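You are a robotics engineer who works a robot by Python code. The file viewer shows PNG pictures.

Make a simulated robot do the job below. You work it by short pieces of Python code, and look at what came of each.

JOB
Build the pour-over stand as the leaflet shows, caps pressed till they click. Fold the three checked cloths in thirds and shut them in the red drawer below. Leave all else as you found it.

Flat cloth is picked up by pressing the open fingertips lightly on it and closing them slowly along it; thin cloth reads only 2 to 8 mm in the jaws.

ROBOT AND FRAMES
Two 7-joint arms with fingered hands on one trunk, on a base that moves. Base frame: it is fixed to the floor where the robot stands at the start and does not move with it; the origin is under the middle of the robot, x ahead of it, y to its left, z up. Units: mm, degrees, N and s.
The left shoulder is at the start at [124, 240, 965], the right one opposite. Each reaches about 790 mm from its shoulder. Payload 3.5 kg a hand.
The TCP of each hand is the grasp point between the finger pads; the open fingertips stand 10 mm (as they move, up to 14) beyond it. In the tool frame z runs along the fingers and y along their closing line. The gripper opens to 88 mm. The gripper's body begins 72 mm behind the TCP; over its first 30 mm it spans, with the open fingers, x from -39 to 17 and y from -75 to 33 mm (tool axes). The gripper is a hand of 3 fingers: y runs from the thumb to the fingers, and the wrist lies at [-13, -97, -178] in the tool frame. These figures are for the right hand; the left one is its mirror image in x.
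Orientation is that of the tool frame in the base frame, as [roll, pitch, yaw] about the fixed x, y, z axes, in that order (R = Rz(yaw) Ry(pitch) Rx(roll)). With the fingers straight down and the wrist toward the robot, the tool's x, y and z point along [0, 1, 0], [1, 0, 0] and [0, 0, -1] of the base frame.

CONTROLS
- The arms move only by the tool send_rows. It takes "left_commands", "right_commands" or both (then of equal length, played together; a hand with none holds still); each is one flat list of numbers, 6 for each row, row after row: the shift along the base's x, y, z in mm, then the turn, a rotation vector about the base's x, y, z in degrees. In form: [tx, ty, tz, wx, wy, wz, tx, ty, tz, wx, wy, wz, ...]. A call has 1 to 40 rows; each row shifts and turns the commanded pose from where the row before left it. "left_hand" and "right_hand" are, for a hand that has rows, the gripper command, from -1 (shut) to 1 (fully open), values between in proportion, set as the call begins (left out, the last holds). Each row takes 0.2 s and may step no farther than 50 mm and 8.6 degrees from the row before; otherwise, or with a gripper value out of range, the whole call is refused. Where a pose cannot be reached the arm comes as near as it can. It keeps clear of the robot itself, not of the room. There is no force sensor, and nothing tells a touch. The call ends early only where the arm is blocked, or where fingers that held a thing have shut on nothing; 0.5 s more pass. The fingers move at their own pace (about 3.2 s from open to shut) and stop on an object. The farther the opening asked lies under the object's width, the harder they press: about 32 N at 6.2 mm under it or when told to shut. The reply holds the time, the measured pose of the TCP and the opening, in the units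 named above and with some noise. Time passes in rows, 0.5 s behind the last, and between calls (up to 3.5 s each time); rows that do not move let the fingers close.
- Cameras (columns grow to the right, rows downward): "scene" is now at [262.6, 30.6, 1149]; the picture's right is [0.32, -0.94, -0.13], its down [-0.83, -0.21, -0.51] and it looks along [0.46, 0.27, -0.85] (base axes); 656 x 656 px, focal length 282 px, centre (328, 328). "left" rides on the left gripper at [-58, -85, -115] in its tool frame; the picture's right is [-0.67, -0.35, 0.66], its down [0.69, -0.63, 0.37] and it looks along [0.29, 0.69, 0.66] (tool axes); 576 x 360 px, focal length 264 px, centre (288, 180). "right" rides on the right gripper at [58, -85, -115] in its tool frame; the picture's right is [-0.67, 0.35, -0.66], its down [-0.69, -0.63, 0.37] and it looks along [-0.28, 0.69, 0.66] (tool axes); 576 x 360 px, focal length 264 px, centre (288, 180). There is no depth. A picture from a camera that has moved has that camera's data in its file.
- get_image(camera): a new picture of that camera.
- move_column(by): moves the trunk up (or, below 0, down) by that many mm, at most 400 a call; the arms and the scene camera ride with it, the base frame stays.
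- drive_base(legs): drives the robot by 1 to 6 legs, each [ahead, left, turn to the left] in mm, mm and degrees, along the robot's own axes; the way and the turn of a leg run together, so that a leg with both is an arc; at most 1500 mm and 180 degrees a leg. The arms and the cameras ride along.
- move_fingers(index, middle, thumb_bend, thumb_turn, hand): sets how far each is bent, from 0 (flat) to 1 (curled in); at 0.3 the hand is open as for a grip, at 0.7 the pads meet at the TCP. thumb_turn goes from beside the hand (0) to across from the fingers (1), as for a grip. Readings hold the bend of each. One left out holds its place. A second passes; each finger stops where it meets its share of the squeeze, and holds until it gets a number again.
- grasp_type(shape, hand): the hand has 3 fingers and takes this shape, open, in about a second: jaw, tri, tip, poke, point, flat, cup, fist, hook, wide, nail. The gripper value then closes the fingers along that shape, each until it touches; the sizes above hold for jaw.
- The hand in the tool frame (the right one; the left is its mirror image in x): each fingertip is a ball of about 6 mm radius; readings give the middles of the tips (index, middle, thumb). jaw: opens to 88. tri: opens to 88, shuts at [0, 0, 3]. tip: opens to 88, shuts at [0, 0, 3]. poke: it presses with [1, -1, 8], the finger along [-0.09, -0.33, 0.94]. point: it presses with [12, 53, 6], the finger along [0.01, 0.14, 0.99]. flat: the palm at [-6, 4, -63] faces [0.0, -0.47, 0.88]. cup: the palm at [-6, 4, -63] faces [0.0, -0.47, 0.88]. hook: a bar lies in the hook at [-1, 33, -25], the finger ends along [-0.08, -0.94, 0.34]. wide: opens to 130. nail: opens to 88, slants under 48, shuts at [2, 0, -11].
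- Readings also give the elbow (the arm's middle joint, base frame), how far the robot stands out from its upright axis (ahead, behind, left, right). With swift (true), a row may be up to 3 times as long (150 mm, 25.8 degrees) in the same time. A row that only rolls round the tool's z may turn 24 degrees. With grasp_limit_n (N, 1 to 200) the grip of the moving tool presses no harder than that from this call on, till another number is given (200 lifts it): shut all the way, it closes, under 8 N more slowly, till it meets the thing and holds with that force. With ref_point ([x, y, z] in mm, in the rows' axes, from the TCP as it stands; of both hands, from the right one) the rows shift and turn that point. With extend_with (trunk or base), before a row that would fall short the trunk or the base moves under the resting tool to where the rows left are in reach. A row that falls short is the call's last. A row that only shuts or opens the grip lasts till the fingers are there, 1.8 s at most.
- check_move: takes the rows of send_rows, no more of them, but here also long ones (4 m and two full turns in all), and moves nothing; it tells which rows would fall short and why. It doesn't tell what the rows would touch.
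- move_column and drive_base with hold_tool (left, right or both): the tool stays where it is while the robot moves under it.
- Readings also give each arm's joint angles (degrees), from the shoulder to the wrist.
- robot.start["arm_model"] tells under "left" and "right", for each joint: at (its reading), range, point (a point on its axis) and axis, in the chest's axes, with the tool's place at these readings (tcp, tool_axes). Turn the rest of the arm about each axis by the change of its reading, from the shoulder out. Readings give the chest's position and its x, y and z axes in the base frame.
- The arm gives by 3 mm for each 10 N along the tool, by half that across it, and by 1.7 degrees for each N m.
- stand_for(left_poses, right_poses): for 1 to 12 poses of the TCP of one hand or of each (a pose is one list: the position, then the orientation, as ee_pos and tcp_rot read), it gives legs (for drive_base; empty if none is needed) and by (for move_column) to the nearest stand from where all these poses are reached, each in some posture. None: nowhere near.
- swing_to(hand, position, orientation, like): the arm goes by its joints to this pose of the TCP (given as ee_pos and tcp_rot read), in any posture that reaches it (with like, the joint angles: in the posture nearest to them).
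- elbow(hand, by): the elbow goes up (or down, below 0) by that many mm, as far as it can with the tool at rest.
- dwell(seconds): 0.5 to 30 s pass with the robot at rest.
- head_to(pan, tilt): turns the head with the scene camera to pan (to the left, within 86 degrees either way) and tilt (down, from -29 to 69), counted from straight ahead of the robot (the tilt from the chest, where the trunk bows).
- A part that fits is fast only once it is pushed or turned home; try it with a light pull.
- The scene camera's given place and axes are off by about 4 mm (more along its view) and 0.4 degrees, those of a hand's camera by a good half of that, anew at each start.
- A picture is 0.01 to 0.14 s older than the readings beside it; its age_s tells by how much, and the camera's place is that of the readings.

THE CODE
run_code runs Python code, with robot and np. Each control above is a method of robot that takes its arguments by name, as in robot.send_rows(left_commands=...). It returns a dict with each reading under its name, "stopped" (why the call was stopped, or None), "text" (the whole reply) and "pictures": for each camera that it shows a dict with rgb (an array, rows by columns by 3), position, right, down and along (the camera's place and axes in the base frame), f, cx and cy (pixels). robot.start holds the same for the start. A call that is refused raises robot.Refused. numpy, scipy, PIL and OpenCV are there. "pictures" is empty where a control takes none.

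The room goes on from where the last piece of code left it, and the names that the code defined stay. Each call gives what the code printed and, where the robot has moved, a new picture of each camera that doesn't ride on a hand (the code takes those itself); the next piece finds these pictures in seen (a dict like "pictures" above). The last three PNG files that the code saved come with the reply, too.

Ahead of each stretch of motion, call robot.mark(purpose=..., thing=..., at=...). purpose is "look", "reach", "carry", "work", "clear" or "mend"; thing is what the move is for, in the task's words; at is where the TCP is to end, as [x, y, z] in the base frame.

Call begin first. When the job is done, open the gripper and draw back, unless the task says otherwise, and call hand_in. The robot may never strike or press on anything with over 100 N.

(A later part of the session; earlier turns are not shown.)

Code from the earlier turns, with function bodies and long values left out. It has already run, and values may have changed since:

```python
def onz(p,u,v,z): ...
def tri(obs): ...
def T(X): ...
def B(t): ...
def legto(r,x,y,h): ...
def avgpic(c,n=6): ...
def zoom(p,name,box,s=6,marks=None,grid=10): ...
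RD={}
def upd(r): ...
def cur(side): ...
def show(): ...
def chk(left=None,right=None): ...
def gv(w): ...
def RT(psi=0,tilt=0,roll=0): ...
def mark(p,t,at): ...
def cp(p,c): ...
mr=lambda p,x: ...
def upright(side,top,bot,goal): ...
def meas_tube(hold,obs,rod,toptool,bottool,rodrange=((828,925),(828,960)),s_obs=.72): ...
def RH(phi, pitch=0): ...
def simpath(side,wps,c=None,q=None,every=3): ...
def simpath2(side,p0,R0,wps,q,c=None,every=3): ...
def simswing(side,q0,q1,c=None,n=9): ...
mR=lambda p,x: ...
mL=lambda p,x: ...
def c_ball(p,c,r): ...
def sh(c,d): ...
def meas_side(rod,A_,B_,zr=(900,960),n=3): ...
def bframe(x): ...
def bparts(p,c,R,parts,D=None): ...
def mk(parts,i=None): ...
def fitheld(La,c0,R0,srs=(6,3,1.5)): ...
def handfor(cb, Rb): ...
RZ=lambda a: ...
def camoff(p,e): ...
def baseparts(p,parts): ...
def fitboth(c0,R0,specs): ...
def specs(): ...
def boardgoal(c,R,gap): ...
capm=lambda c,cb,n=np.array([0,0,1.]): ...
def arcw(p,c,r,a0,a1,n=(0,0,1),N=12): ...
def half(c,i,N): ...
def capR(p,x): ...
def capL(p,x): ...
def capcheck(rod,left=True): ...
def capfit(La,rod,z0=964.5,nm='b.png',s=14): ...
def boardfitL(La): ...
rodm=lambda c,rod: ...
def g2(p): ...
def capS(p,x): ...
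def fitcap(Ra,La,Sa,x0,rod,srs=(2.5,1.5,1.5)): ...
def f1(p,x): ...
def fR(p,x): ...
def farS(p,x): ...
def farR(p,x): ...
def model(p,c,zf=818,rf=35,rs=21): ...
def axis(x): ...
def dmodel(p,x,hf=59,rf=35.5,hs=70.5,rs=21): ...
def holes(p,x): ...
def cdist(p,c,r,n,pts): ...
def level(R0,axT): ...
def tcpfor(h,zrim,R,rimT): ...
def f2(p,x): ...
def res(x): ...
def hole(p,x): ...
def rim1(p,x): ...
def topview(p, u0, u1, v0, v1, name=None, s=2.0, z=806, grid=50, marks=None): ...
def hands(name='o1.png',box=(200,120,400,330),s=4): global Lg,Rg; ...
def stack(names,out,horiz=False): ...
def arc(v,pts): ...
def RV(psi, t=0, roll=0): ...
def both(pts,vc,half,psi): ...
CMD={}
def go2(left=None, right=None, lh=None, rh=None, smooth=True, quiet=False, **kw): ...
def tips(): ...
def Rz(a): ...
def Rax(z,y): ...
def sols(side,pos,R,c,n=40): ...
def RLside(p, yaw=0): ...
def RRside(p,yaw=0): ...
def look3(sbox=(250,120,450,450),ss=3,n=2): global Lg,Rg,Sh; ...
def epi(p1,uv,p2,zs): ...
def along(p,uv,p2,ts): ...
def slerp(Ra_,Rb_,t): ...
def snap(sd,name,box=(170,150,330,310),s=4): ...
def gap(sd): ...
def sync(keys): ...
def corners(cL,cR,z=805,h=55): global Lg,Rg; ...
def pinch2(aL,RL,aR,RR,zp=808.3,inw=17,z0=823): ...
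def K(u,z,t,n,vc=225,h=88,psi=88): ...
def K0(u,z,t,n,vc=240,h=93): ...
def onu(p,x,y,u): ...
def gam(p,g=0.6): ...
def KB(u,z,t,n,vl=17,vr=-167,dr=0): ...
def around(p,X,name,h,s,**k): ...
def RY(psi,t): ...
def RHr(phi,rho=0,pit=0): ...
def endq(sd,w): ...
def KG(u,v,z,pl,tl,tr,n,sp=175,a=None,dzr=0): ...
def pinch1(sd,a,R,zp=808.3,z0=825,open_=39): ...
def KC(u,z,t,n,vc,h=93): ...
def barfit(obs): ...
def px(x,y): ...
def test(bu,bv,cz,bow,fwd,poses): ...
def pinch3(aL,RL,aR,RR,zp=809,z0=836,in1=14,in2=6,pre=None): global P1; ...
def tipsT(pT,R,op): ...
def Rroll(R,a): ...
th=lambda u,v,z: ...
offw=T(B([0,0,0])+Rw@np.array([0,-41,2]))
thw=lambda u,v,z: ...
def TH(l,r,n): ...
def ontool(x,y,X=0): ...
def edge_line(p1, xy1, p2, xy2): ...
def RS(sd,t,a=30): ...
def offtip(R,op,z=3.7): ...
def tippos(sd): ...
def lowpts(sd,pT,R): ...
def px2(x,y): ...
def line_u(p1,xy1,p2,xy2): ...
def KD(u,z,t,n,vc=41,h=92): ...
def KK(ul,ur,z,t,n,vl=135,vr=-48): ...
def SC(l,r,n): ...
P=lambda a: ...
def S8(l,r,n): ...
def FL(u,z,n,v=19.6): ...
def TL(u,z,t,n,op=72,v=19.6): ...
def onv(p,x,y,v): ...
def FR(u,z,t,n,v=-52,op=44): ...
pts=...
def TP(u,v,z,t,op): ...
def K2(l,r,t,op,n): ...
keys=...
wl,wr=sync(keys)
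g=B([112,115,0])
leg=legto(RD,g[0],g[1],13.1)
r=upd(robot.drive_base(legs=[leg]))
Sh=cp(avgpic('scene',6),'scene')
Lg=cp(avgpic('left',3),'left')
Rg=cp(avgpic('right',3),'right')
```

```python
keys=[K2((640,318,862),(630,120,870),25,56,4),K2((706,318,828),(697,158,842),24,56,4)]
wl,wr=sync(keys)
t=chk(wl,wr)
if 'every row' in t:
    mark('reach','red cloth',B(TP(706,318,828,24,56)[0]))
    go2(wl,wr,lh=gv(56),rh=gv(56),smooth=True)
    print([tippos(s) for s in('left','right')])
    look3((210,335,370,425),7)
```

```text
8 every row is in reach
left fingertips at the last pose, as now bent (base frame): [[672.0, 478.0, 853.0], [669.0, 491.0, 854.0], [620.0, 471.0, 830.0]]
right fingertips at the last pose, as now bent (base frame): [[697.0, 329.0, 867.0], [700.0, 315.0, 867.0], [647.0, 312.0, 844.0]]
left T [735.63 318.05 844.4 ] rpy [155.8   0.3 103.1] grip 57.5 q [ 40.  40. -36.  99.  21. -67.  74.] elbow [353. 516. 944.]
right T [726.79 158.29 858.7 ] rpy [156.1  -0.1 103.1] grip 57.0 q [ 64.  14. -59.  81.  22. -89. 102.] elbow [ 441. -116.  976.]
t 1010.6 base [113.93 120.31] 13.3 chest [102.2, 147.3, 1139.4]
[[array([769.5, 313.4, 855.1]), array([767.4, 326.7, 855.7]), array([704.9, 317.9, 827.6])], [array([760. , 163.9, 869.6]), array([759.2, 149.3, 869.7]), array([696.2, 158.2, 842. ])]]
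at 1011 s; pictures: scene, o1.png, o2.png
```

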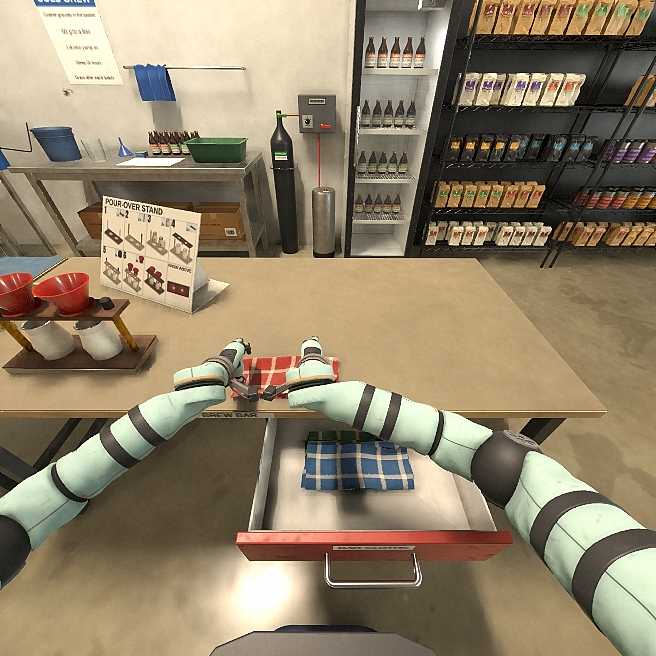

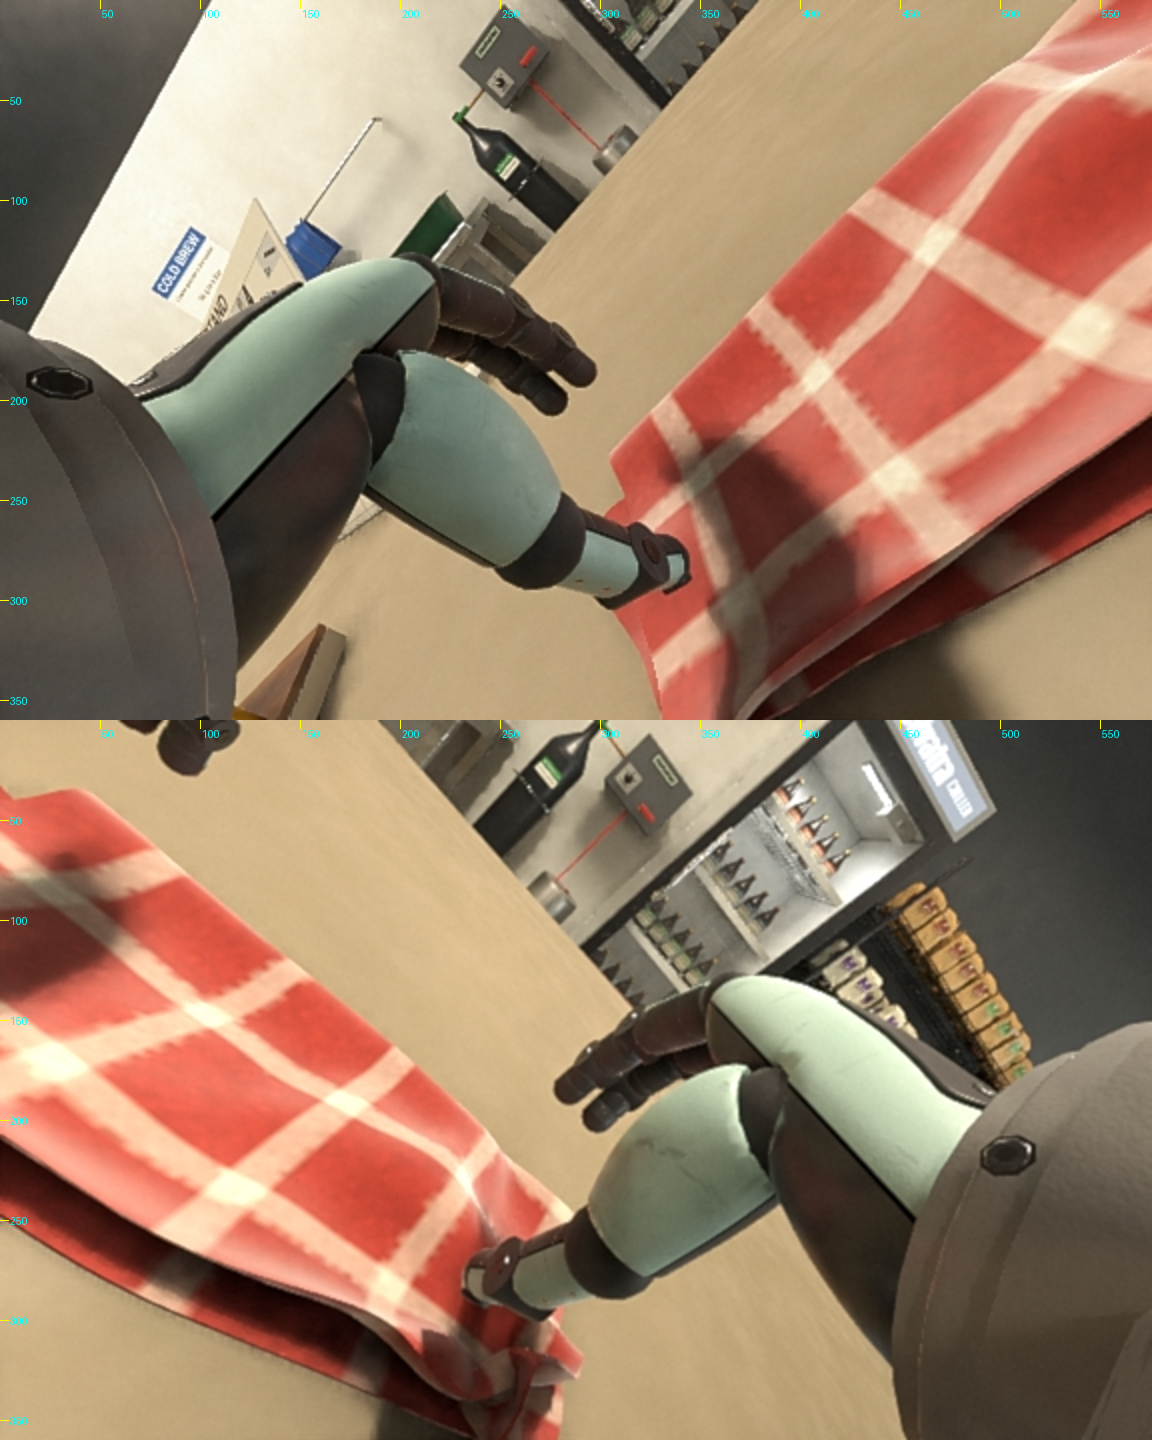

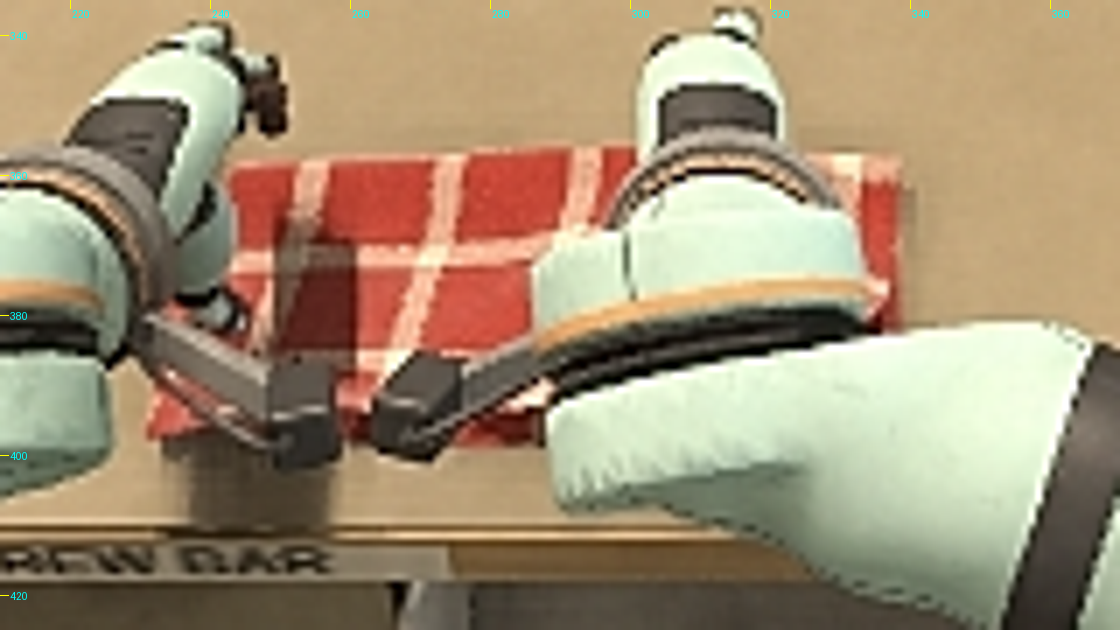

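```python
L=(707,318,807.7)
keys=[K2(L,(701,156,824),24,56,3),K2(L,(701,150,812),24,56,2),K2(L,(696,102,811),24,56,7)]
wl,wr=sync(keys)
t=chk(wl,wr)
if 'every row' in t:
    mark('work','red cloth',B(TP(696,102,811,24,56)[0]))
    go2(wl,wr,smooth=False)
    print([tippos(s) for s in('left','right')])
    look3((210,335,370,425),7)
```

```text
12 every row is in reach
left fingertips at the last pose, as now bent (base frame): [[679.0, 479.0, 835.0], [675.0, 493.0, 836.0], [616.0, 470.0, 808.0]]
right fingertips at the last pose, as now bent (base frame): [[715.0, 276.0, 839.0], [718.0, 262.0, 839.0], [654.0, 256.0, 811.0]]
left T [736.37 317.26 827.5 ] rpy [156.2  -0.1 103. ] grip 58.2 q [ 40.  40. -38.  96.  19. -64.  75.] elbow [354. 513. 943.]
right T [725.44 101.31 828.5 ] rpy [156.1  -0.2 103.1] grip 55.0 q [ 58.  23. -60.  86.  19. -83. 101.] elbow [ 429. -165.  966.]
t 1013.5 base [113.93 120.31] 13.3 chest [100.8, 146.0, 1140.1]
[[array([770.4, 312.5, 837.9]), array([768.2, 325.8, 838.6]), array([707.2, 317.2, 811.3])], [array([758.7, 106.9, 839.4]), array([757.9,  92.3, 839.4]), array([694.2, 101.3, 812.3])]]
at 1014 s; pictures: scene, o1.png, o2.png
```

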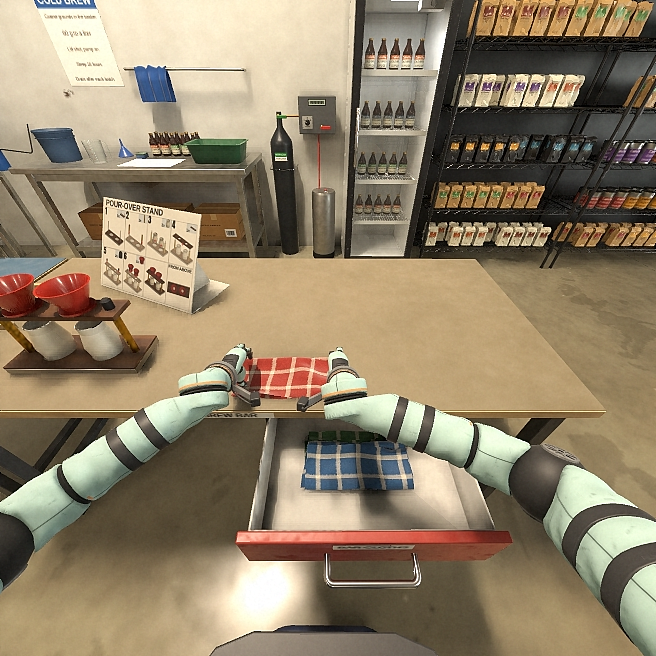

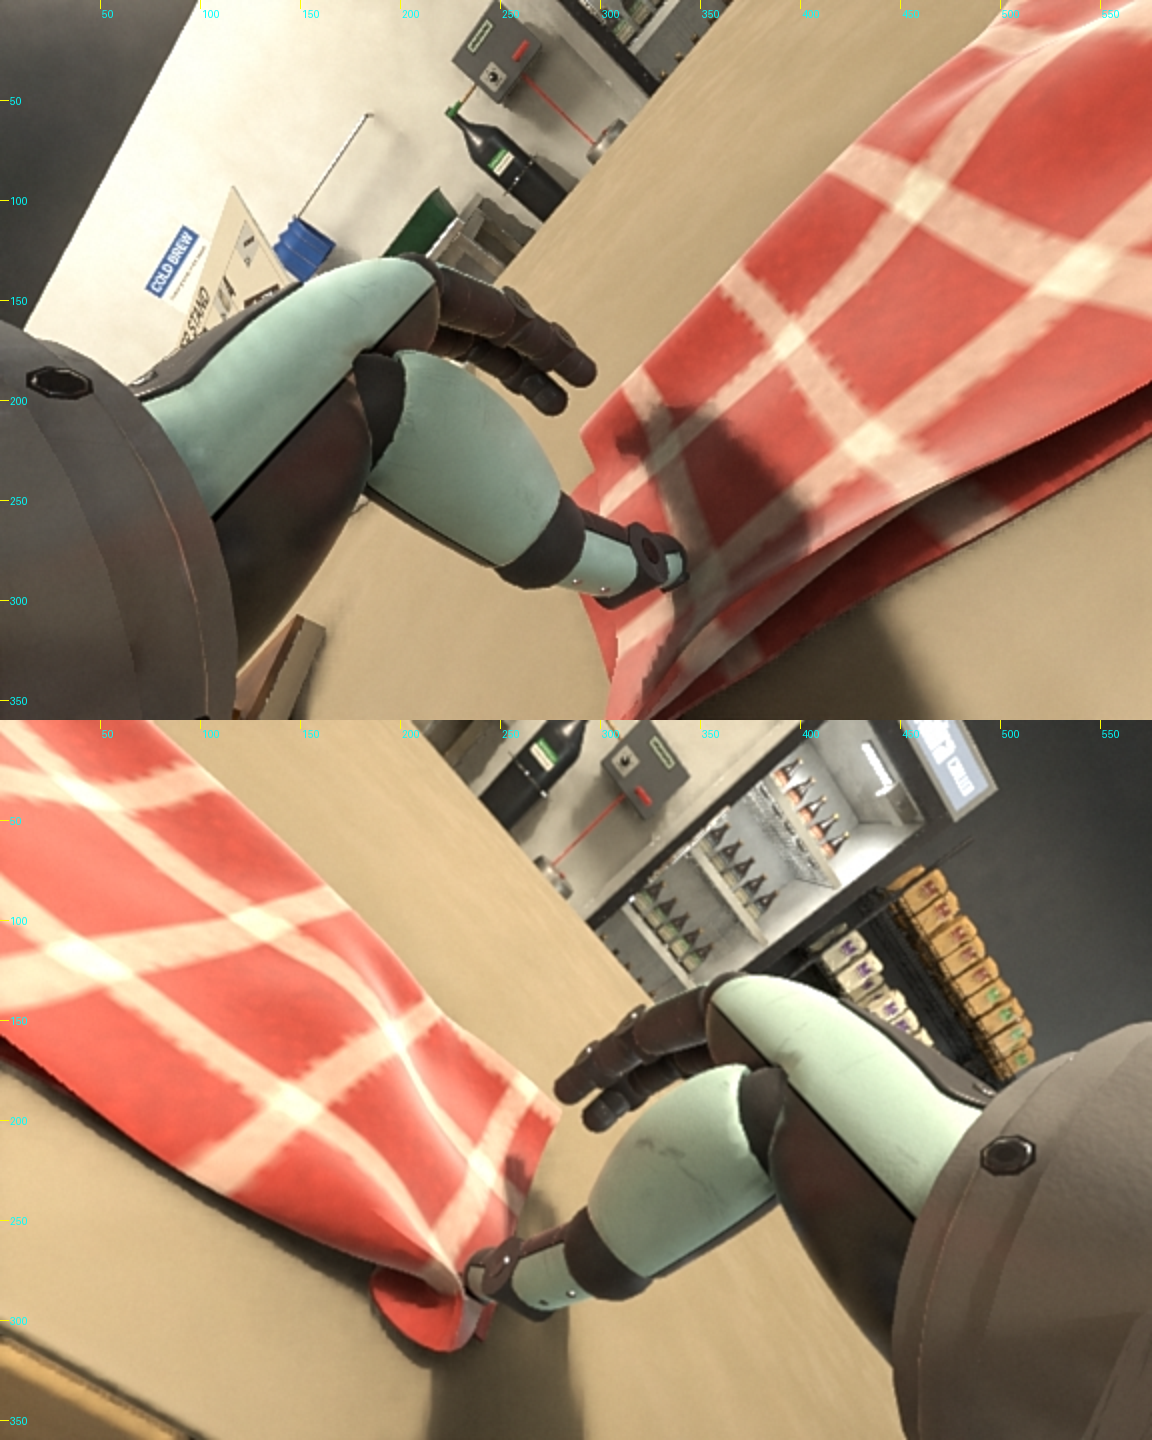

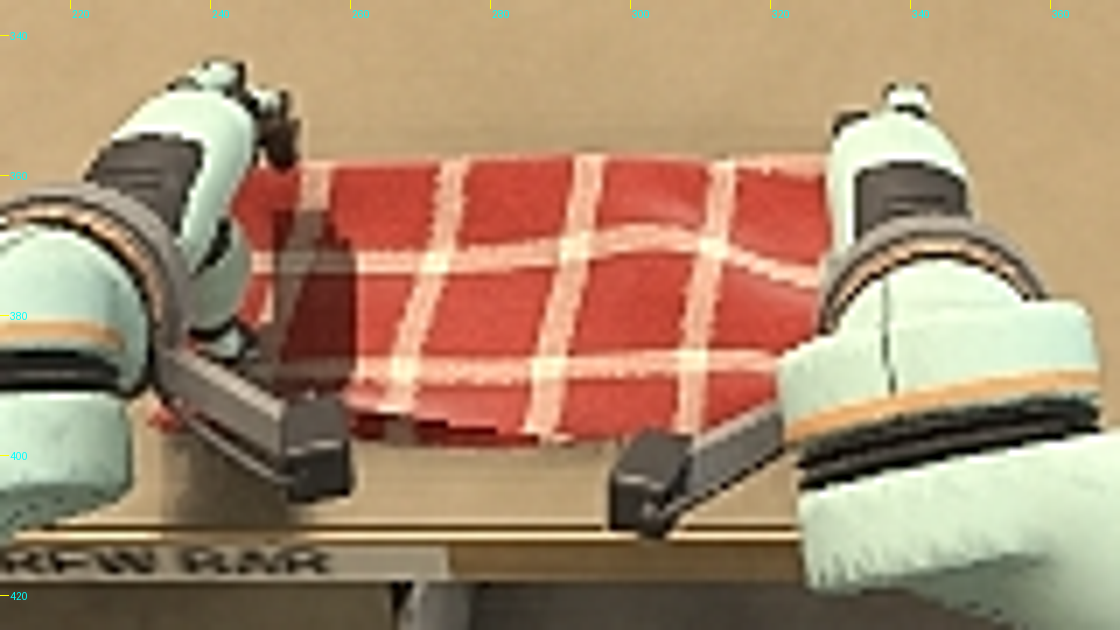

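```python
Rg=cp(avgpic('right',4),'right')
zoom(gam(Rg,0.7),'o2.png',(150,200,290,330),8,grid=10)
for xy in [(186,283),(222,314),(232,290),(243,308),(205,272),(150,255),(105,232)]:
    print(xy,[T(onz(Rg,*xy,z)).round(0).tolist() for z in (806,815,825)])
```

```text
(186, 283) [[678.0, 126.0, 806.0], [670.0, 129.0, 815.0], [662.0, 133.0, 825.0]]
(222, 314) [[676.0, 105.0, 806.0], [668.0, 110.0, 815.0], [660.0, 116.0, 825.0]]
(232, 290) [[690.0, 104.0, 806.0], [681.0, 109.0, 815.0], [671.0, 115.0, 825.0]]
(243, 308) [[685.0, 95.0, 806.0], [677.0, 101.0, 815.0], [668.0, 108.0, 825.0]]
(205, 272) [[689.0, 120.0, 806.0], [680.0, 124.0, 815.0], [670.0, 128.0, 825.0]]
(150, 255) [[678.0, 145.0, 806.0], [671.0, 147.0, 815.0], [662.0, 148.0, 825.0]]
(105, 232) [[675.0, 164.0, 806.0], [667.0, 163.0, 815.0], [659.0, 163.0, 825.0]]
at 1014 s; pictures: o2.png
```

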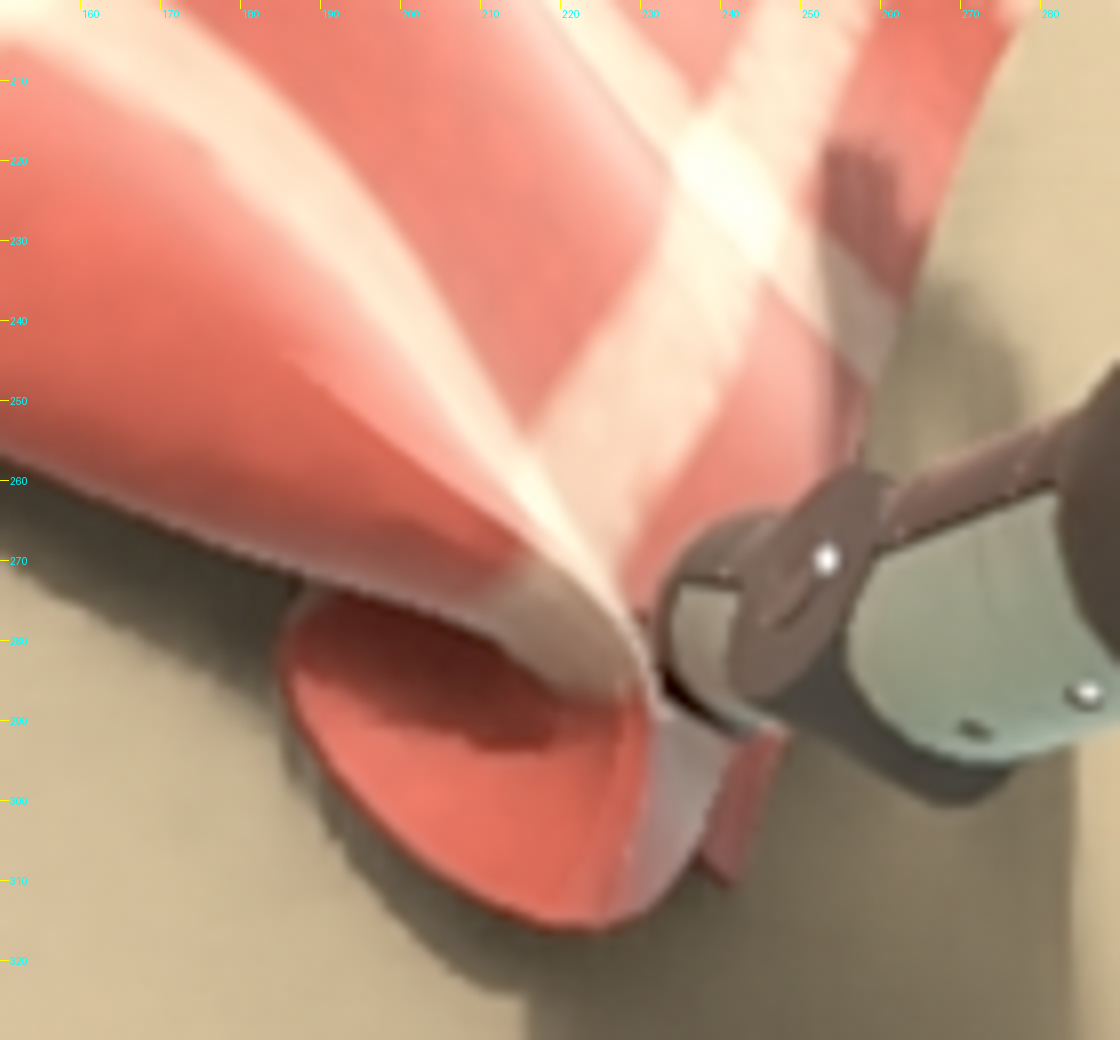

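```python
Rw=RT(25,40)
print(T(Rw@np.array([0,-41,3.0])),offw)
keys=[K2(None,(690,104,828),26,56,2),(None,None,T(thw(662,128,830)),RT(12,33),3),(None,None,T(thw(655,152,816)),Rw,3)]
wl,wr=sync(keys)
t=chk(None,wr)
if 'every row' in t:
    mark('mend','red cloth',thw(655,152,816))
    go2(None,wr,rh=gv(70),smooth=True)
    print([tippos(s) for s in('left','right')])
    look3((210,335,370,425),7)
```

```text
[-26.72 -12.46 -28.65] [-27.3  -12.73 -27.89]
8 every row is in reach
right fingertips at the last pose, as now bent (base frame): [[647.0, 337.0, 863.0], [655.0, 326.0, 863.0], [608.0, 300.0, 819.0]]
left T [736.42 317.45 827.3 ] rpy [156.1  -0.2 103.1] grip 55.7 q [ 40.  40. -38.  96.  19. -64.  75.] elbow [353. 513. 942.]
right T [682.42 164.82 844.6 ] rpy [140.    0.1 128.3] grip 71.1 q [ 59.  29. -72.  95.  -8. -59. 105.] elbow [ 426. -196.  973.]
t 1015.9 base [113.93 120.31] 13.3 chest [101.2, 146.4, 1139.7]
[[array([770.4, 312.7, 837.7]), array([768.2, 326. , 838.5]), array([704.8, 317.2, 811.3])], [array([710.1, 183.9, 868.1]), array([715.8, 171.4, 868.3]), array([655.2, 151.8, 815.4])]]
at 1016 s; pictures: scene, o1.png, o2.png
```

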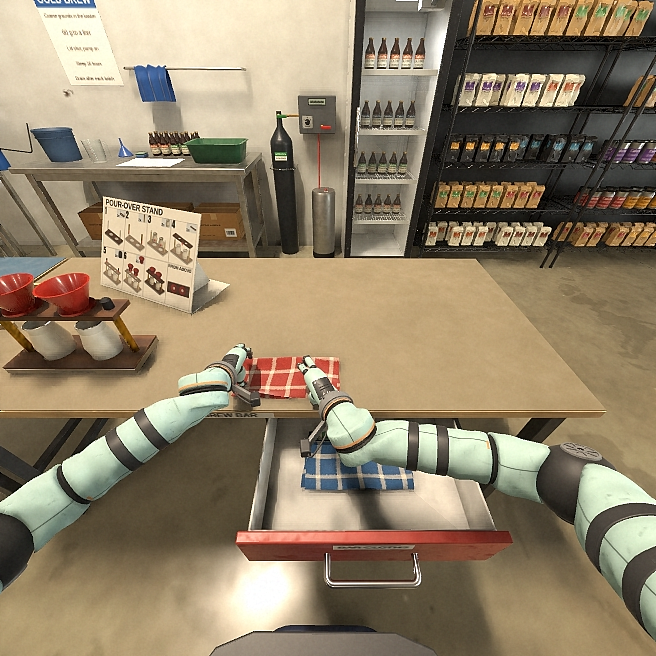

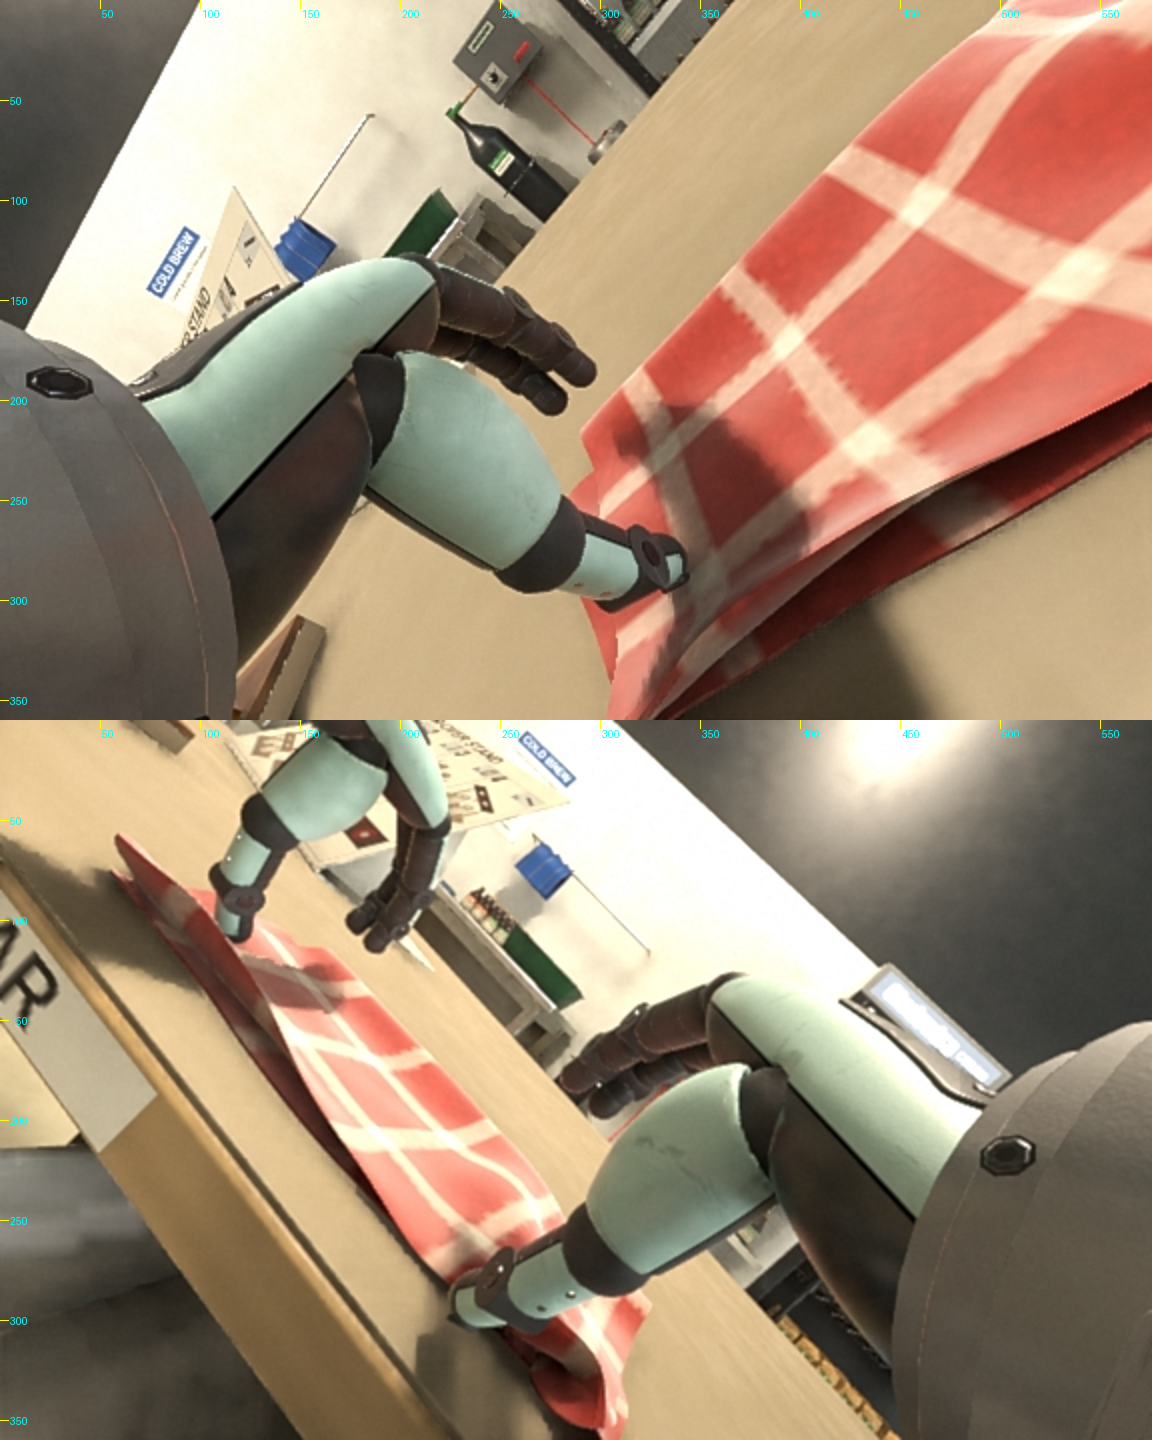

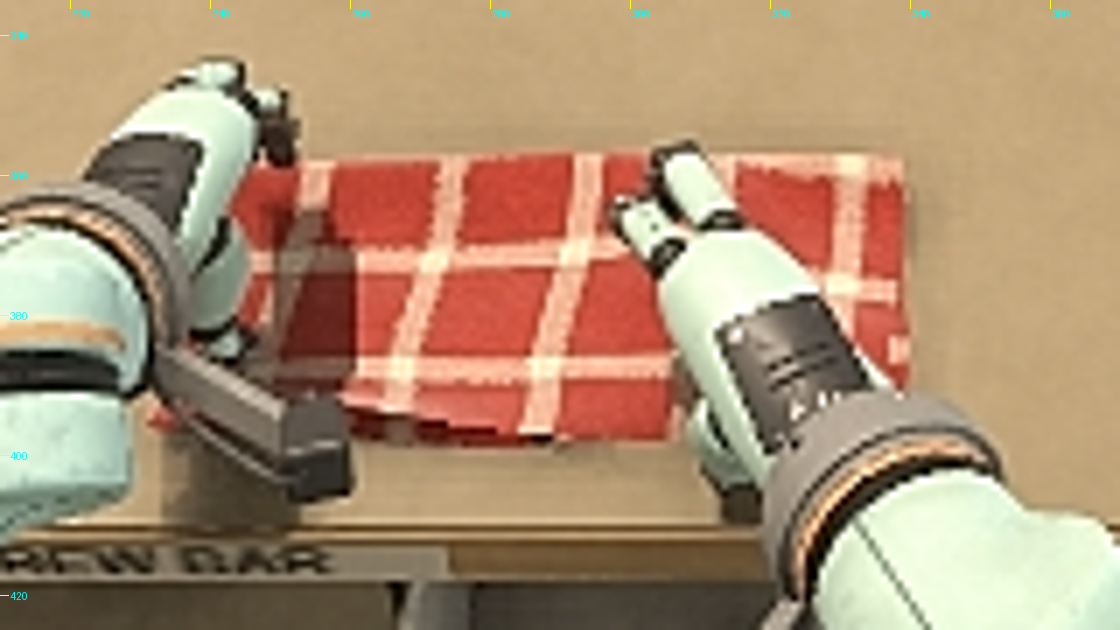

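```python
Rp=Rg if False else None
Rg=cp(avgpic('right',4),'right')
zoom(gam(Rg,0.55),'o2.png',(200,250,340,360),8,grid=10)
for xy in [(266,325),(280,345),(303,355),(302,325),(272,312),(252,302),(225,280),(205,258),(313,352)]:
    print(xy,[T(onz(Rg,*xy,z)).round(0).tolist() for z in (804,810,818)])
print(T(Rg['position']))
```

```text
(266, 325) [[680.0, 127.0, 804.0], [667.0, 129.0, 810.0], [651.0, 132.0, 818.0]]
(280, 345) [[678.0, 114.0, 804.0], [665.0, 118.0, 810.0], [649.0, 122.0, 818.0]]
(303, 355) [[692.0, 98.0, 804.0], [679.0, 102.0, 810.0], [661.0, 109.0, 818.0]]
(302, 325) [[721.0, 102.0, 804.0], [706.0, 107.0, 810.0], [685.0, 113.0, 818.0]]
(272, 312) [[697.0, 127.0, 804.0], [683.0, 129.0, 810.0], [665.0, 133.0, 818.0]]
(252, 302) [[684.0, 141.0, 804.0], [672.0, 142.0, 810.0], [655.0, 144.0, 818.0]]
(225, 280) [[676.0, 161.0, 804.0], [664.0, 161.0, 810.0], [648.0, 160.0, 818.0]]
(205, 258) [[674.0, 178.0, 804.0], [662.0, 176.0, 810.0], [646.0, 174.0, 818.0]]
(313, 352) [[706.0, 90.0, 804.0], [691.0, 95.0, 810.0], [672.0, 103.0, 818.0]]
[528.38 155.93 877.48]
at 1016 s; pictures: o2.png
```

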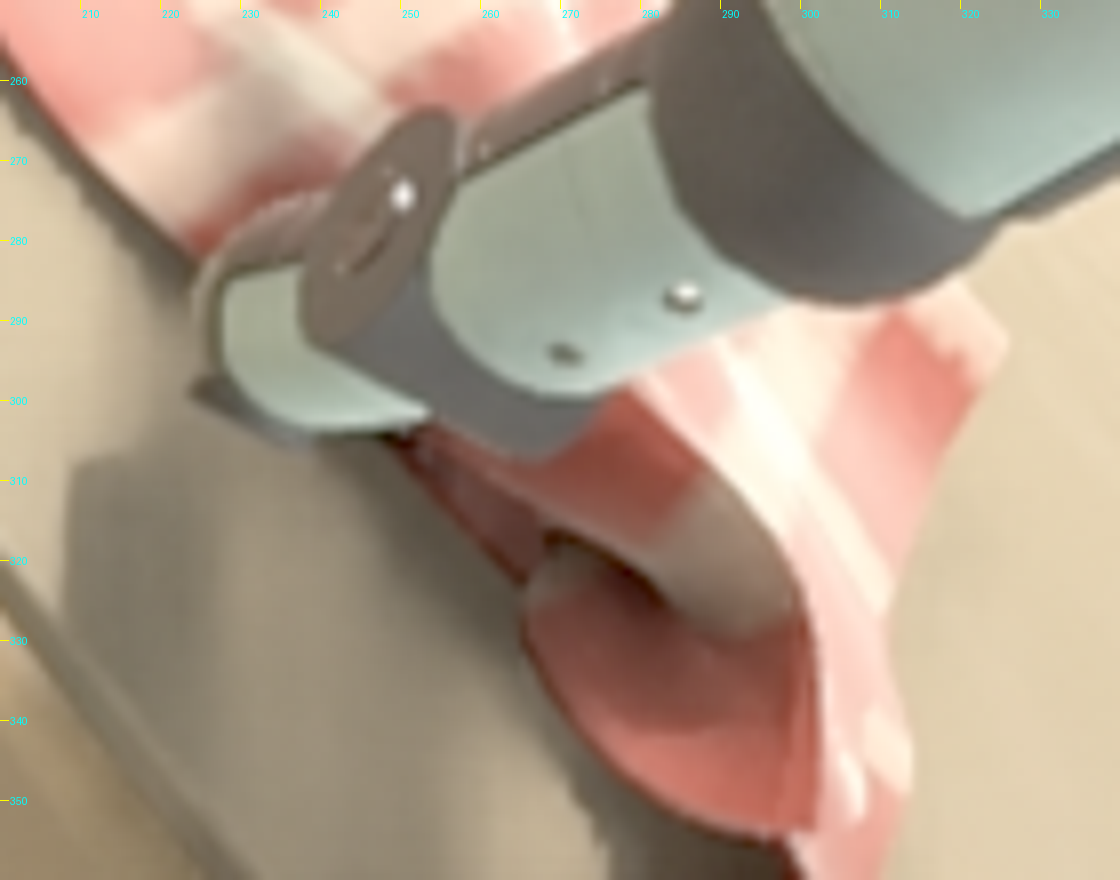

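```python
def W(u,v,z,n,R=Rw): return (None,None,T(thw(u,v,z)),R,n)
keys=[W(668,143,811.8,2),W(684,131,812.3,2),W(686,110,812.8,3),W(682,78,813.5,4),W(668,82,834,2),W(655,125,838,3)]
wl,wr=sync(keys)
t=chk(None,wr)
if 'every row' in t:
    mark('mend','red cloth',thw(655,125,838))
    go2(None,wr,smooth=False)
    print([tippos(s) for s in('left','right')])
    look3((210,335,370,425),7)
```

```text
16 every row is in reach
right fingertips at the last pose, as now bent (base frame): [[656.0, 313.0, 889.0], [665.0, 302.0, 889.0], [609.0, 270.0, 836.0]]
left T [736.44 317.55 826.8 ] rpy [156.1  -0.2 103.1] grip 56.1 q [ 40.  40. -38.  97.  19. -65.  75.] elbow [353. 513. 942.]
right T [681.78 138.27 866.5 ] rpy [140.    0.1 128.3] grip 71.1 q [ 60.  35. -72. 102.  -4. -60. 104.] elbow [ 427. -224.  989.]
t 1019.5 base [113.93 120.31] 13.3 chest [101.6, 146.6, 1139.1]
[[array([770.4, 312.8, 837.2]), array([768.3, 326.1, 838. ]), array([704.8, 317.3, 810.8])], [array([709.5, 157.3, 890. ]), array([715.2, 144.9, 890.2]), array([654.5, 125.3, 837.3])]]
at 1019 s; pictures: scene, o1.png, o2.png
```

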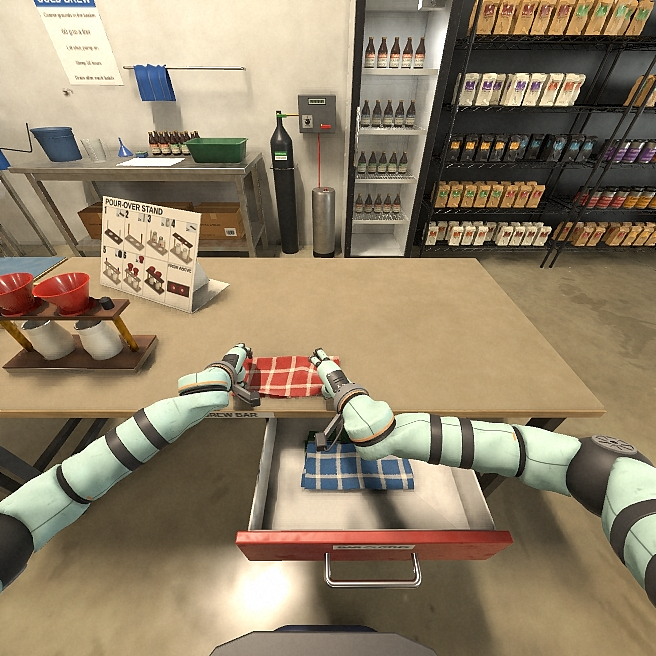

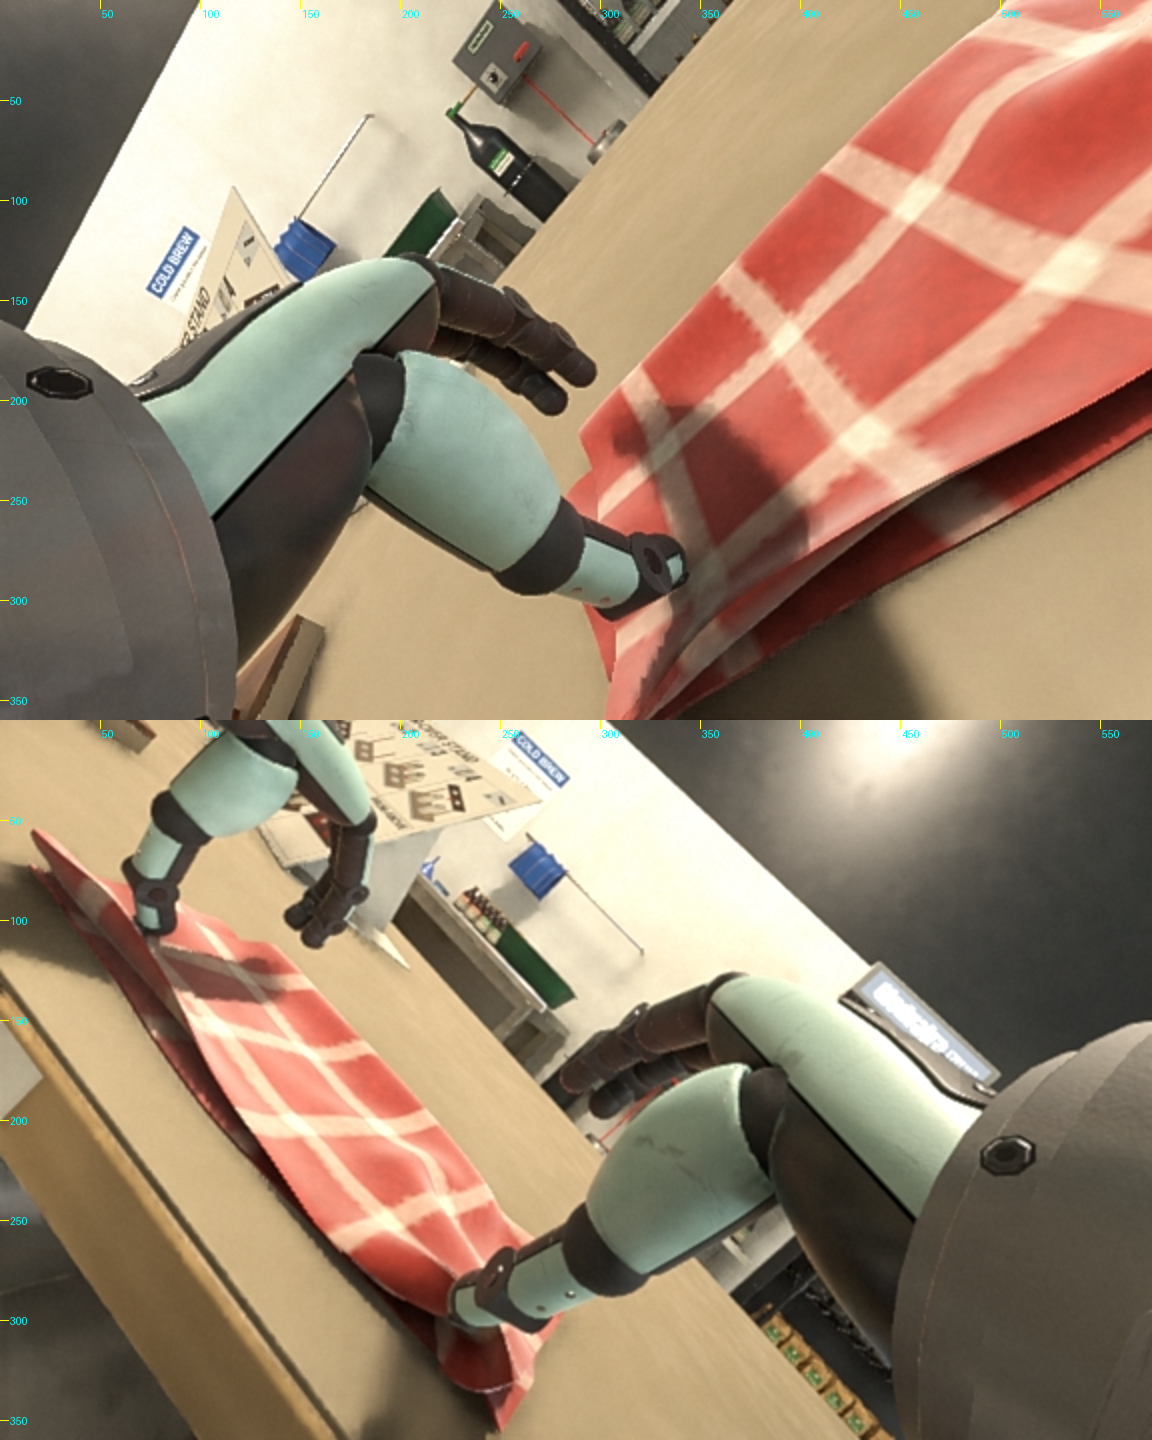

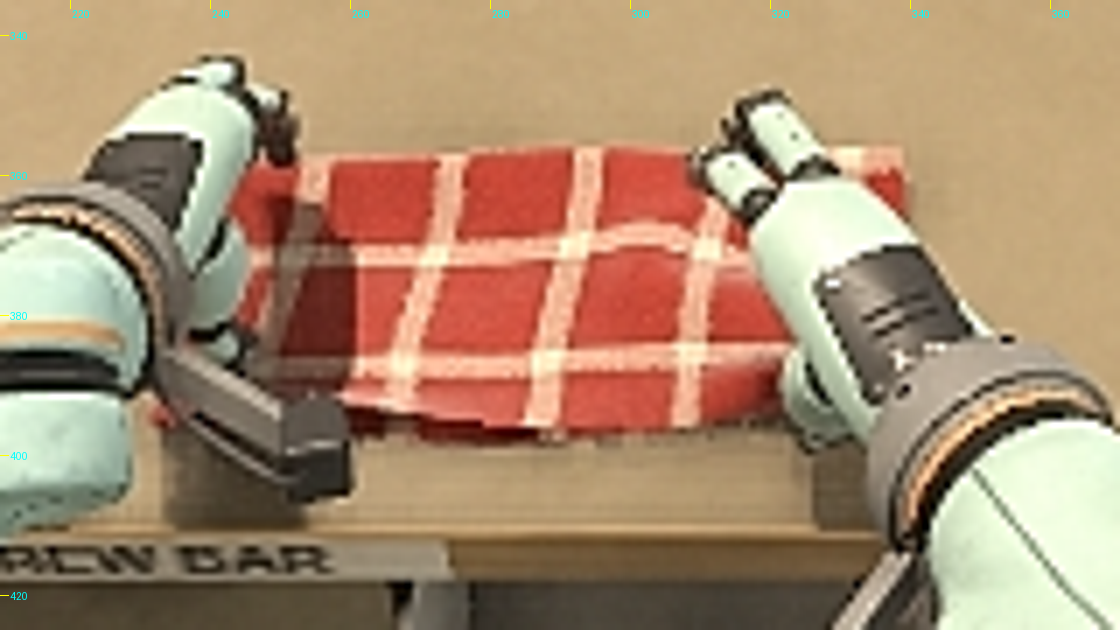

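```python
Rg=cp(avgpic('right',4),'right')
zoom(gam(Rg,0.55),'o2.png',(170,250,310,360),8,grid=10)
for xy in [(219,318),(235,332),(257,332),(253,318),(250,355),(225,297),(195,282),(170,262),(205,300),(267,335)]:
    print(xy,[T(onz(Rg,*xy,z)).round(0).tolist() for z in (804,810,818)])
print(T(Rg['position']))
```

```text
(219, 318) [[683.0, 121.0, 804.0], [674.0, 121.0, 810.0], [660.0, 122.0, 818.0]]
(235, 332) [[687.0, 108.0, 804.0], [677.0, 109.0, 810.0], [664.0, 111.0, 818.0]]
(257, 332) [[708.0, 95.0, 804.0], [696.0, 97.0, 810.0], [681.0, 100.0, 818.0]]
(253, 318) [[715.0, 103.0, 804.0], [704.0, 104.0, 810.0], [688.0, 107.0, 818.0]]
(250, 355) [[685.0, 93.0, 804.0], [675.0, 95.0, 810.0], [662.0, 98.0, 818.0]]
(225, 297) [[704.0, 127.0, 804.0], [693.0, 127.0, 810.0], [678.0, 127.0, 818.0]]
(195, 282) [[687.0, 147.0, 804.0], [677.0, 145.0, 810.0], [664.0, 144.0, 818.0]]
(170, 262) [[679.0, 165.0, 804.0], [670.0, 163.0, 810.0], [657.0, 160.0, 818.0]]
(205, 300) [[684.0, 134.0, 804.0], [674.0, 134.0, 810.0], [661.0, 133.0, 818.0]]
(267, 335) [[716.0, 88.0, 804.0], [704.0, 90.0, 810.0], [688.0, 94.0, 818.0]]
[527.64 129.4  899.28]
at 1019 s; pictures: o2.png
```

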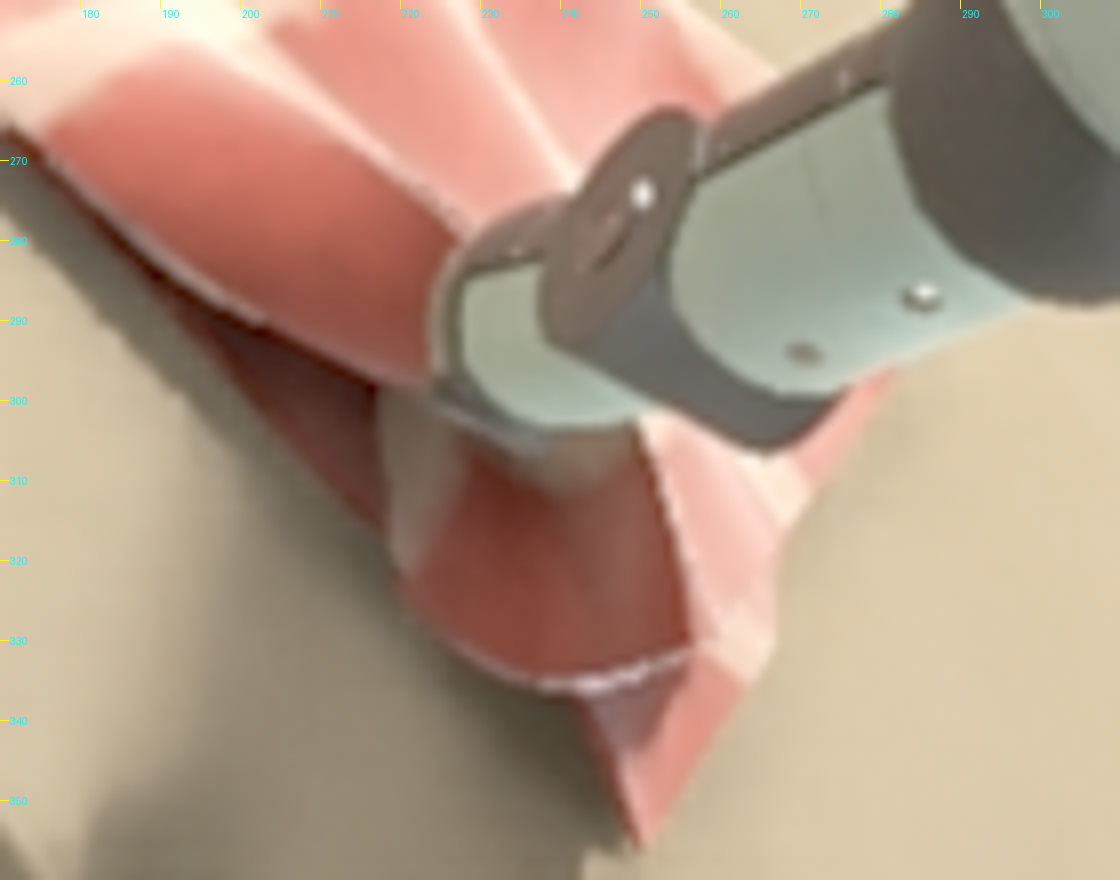

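```python
Lg=cp(avgpic('left',3),'left')
zoom(gam(Lg,0.55),'o1.png',(280,170,576,360),4,grid=20)
zoom(gam(Rg,0.55),'o2.png',(0,40,200,290),5,grid=20)
for z in (803,807,811):
    print(z,'L',[T(onz(Lg,*xy,z))[:2].round(0).tolist() for xy in [(378,335),(430,304),(487,268),(570,218)]])
    print(z,'R',[T(onz(Rg,*xy,z))[:2].round(0).tolist() for xy in [(15,73),(45,115),(66,150),(110,205),(205,300),(250,355)]])
```

```text
803 L [[677.0, 309.0], [675.0, 286.0], [675.0, 263.0], [673.0, 236.0]]
803 R [[675.0, 336.0], [673.0, 293.0], [668.0, 259.0], [669.0, 213.0], [685.0, 134.0], [686.0, 92.0]]
807 L [[674.0, 307.0], [673.0, 285.0], [672.0, 263.0], [670.0, 237.0]]
807 R [[669.0, 327.0], [667.0, 286.0], [662.0, 254.0], [663.0, 210.0], [679.0, 134.0], [680.0, 94.0]]
811 L [[671.0, 305.0], [670.0, 284.0], [669.0, 263.0], [668.0, 238.0]]
811 R [[663.0, 319.0], [661.0, 279.0], [656.0, 248.0], [657.0, 206.0], [672.0, 134.0], [673.0, 95.0]]
at 1019 s; pictures: o1.png, o2.png
```

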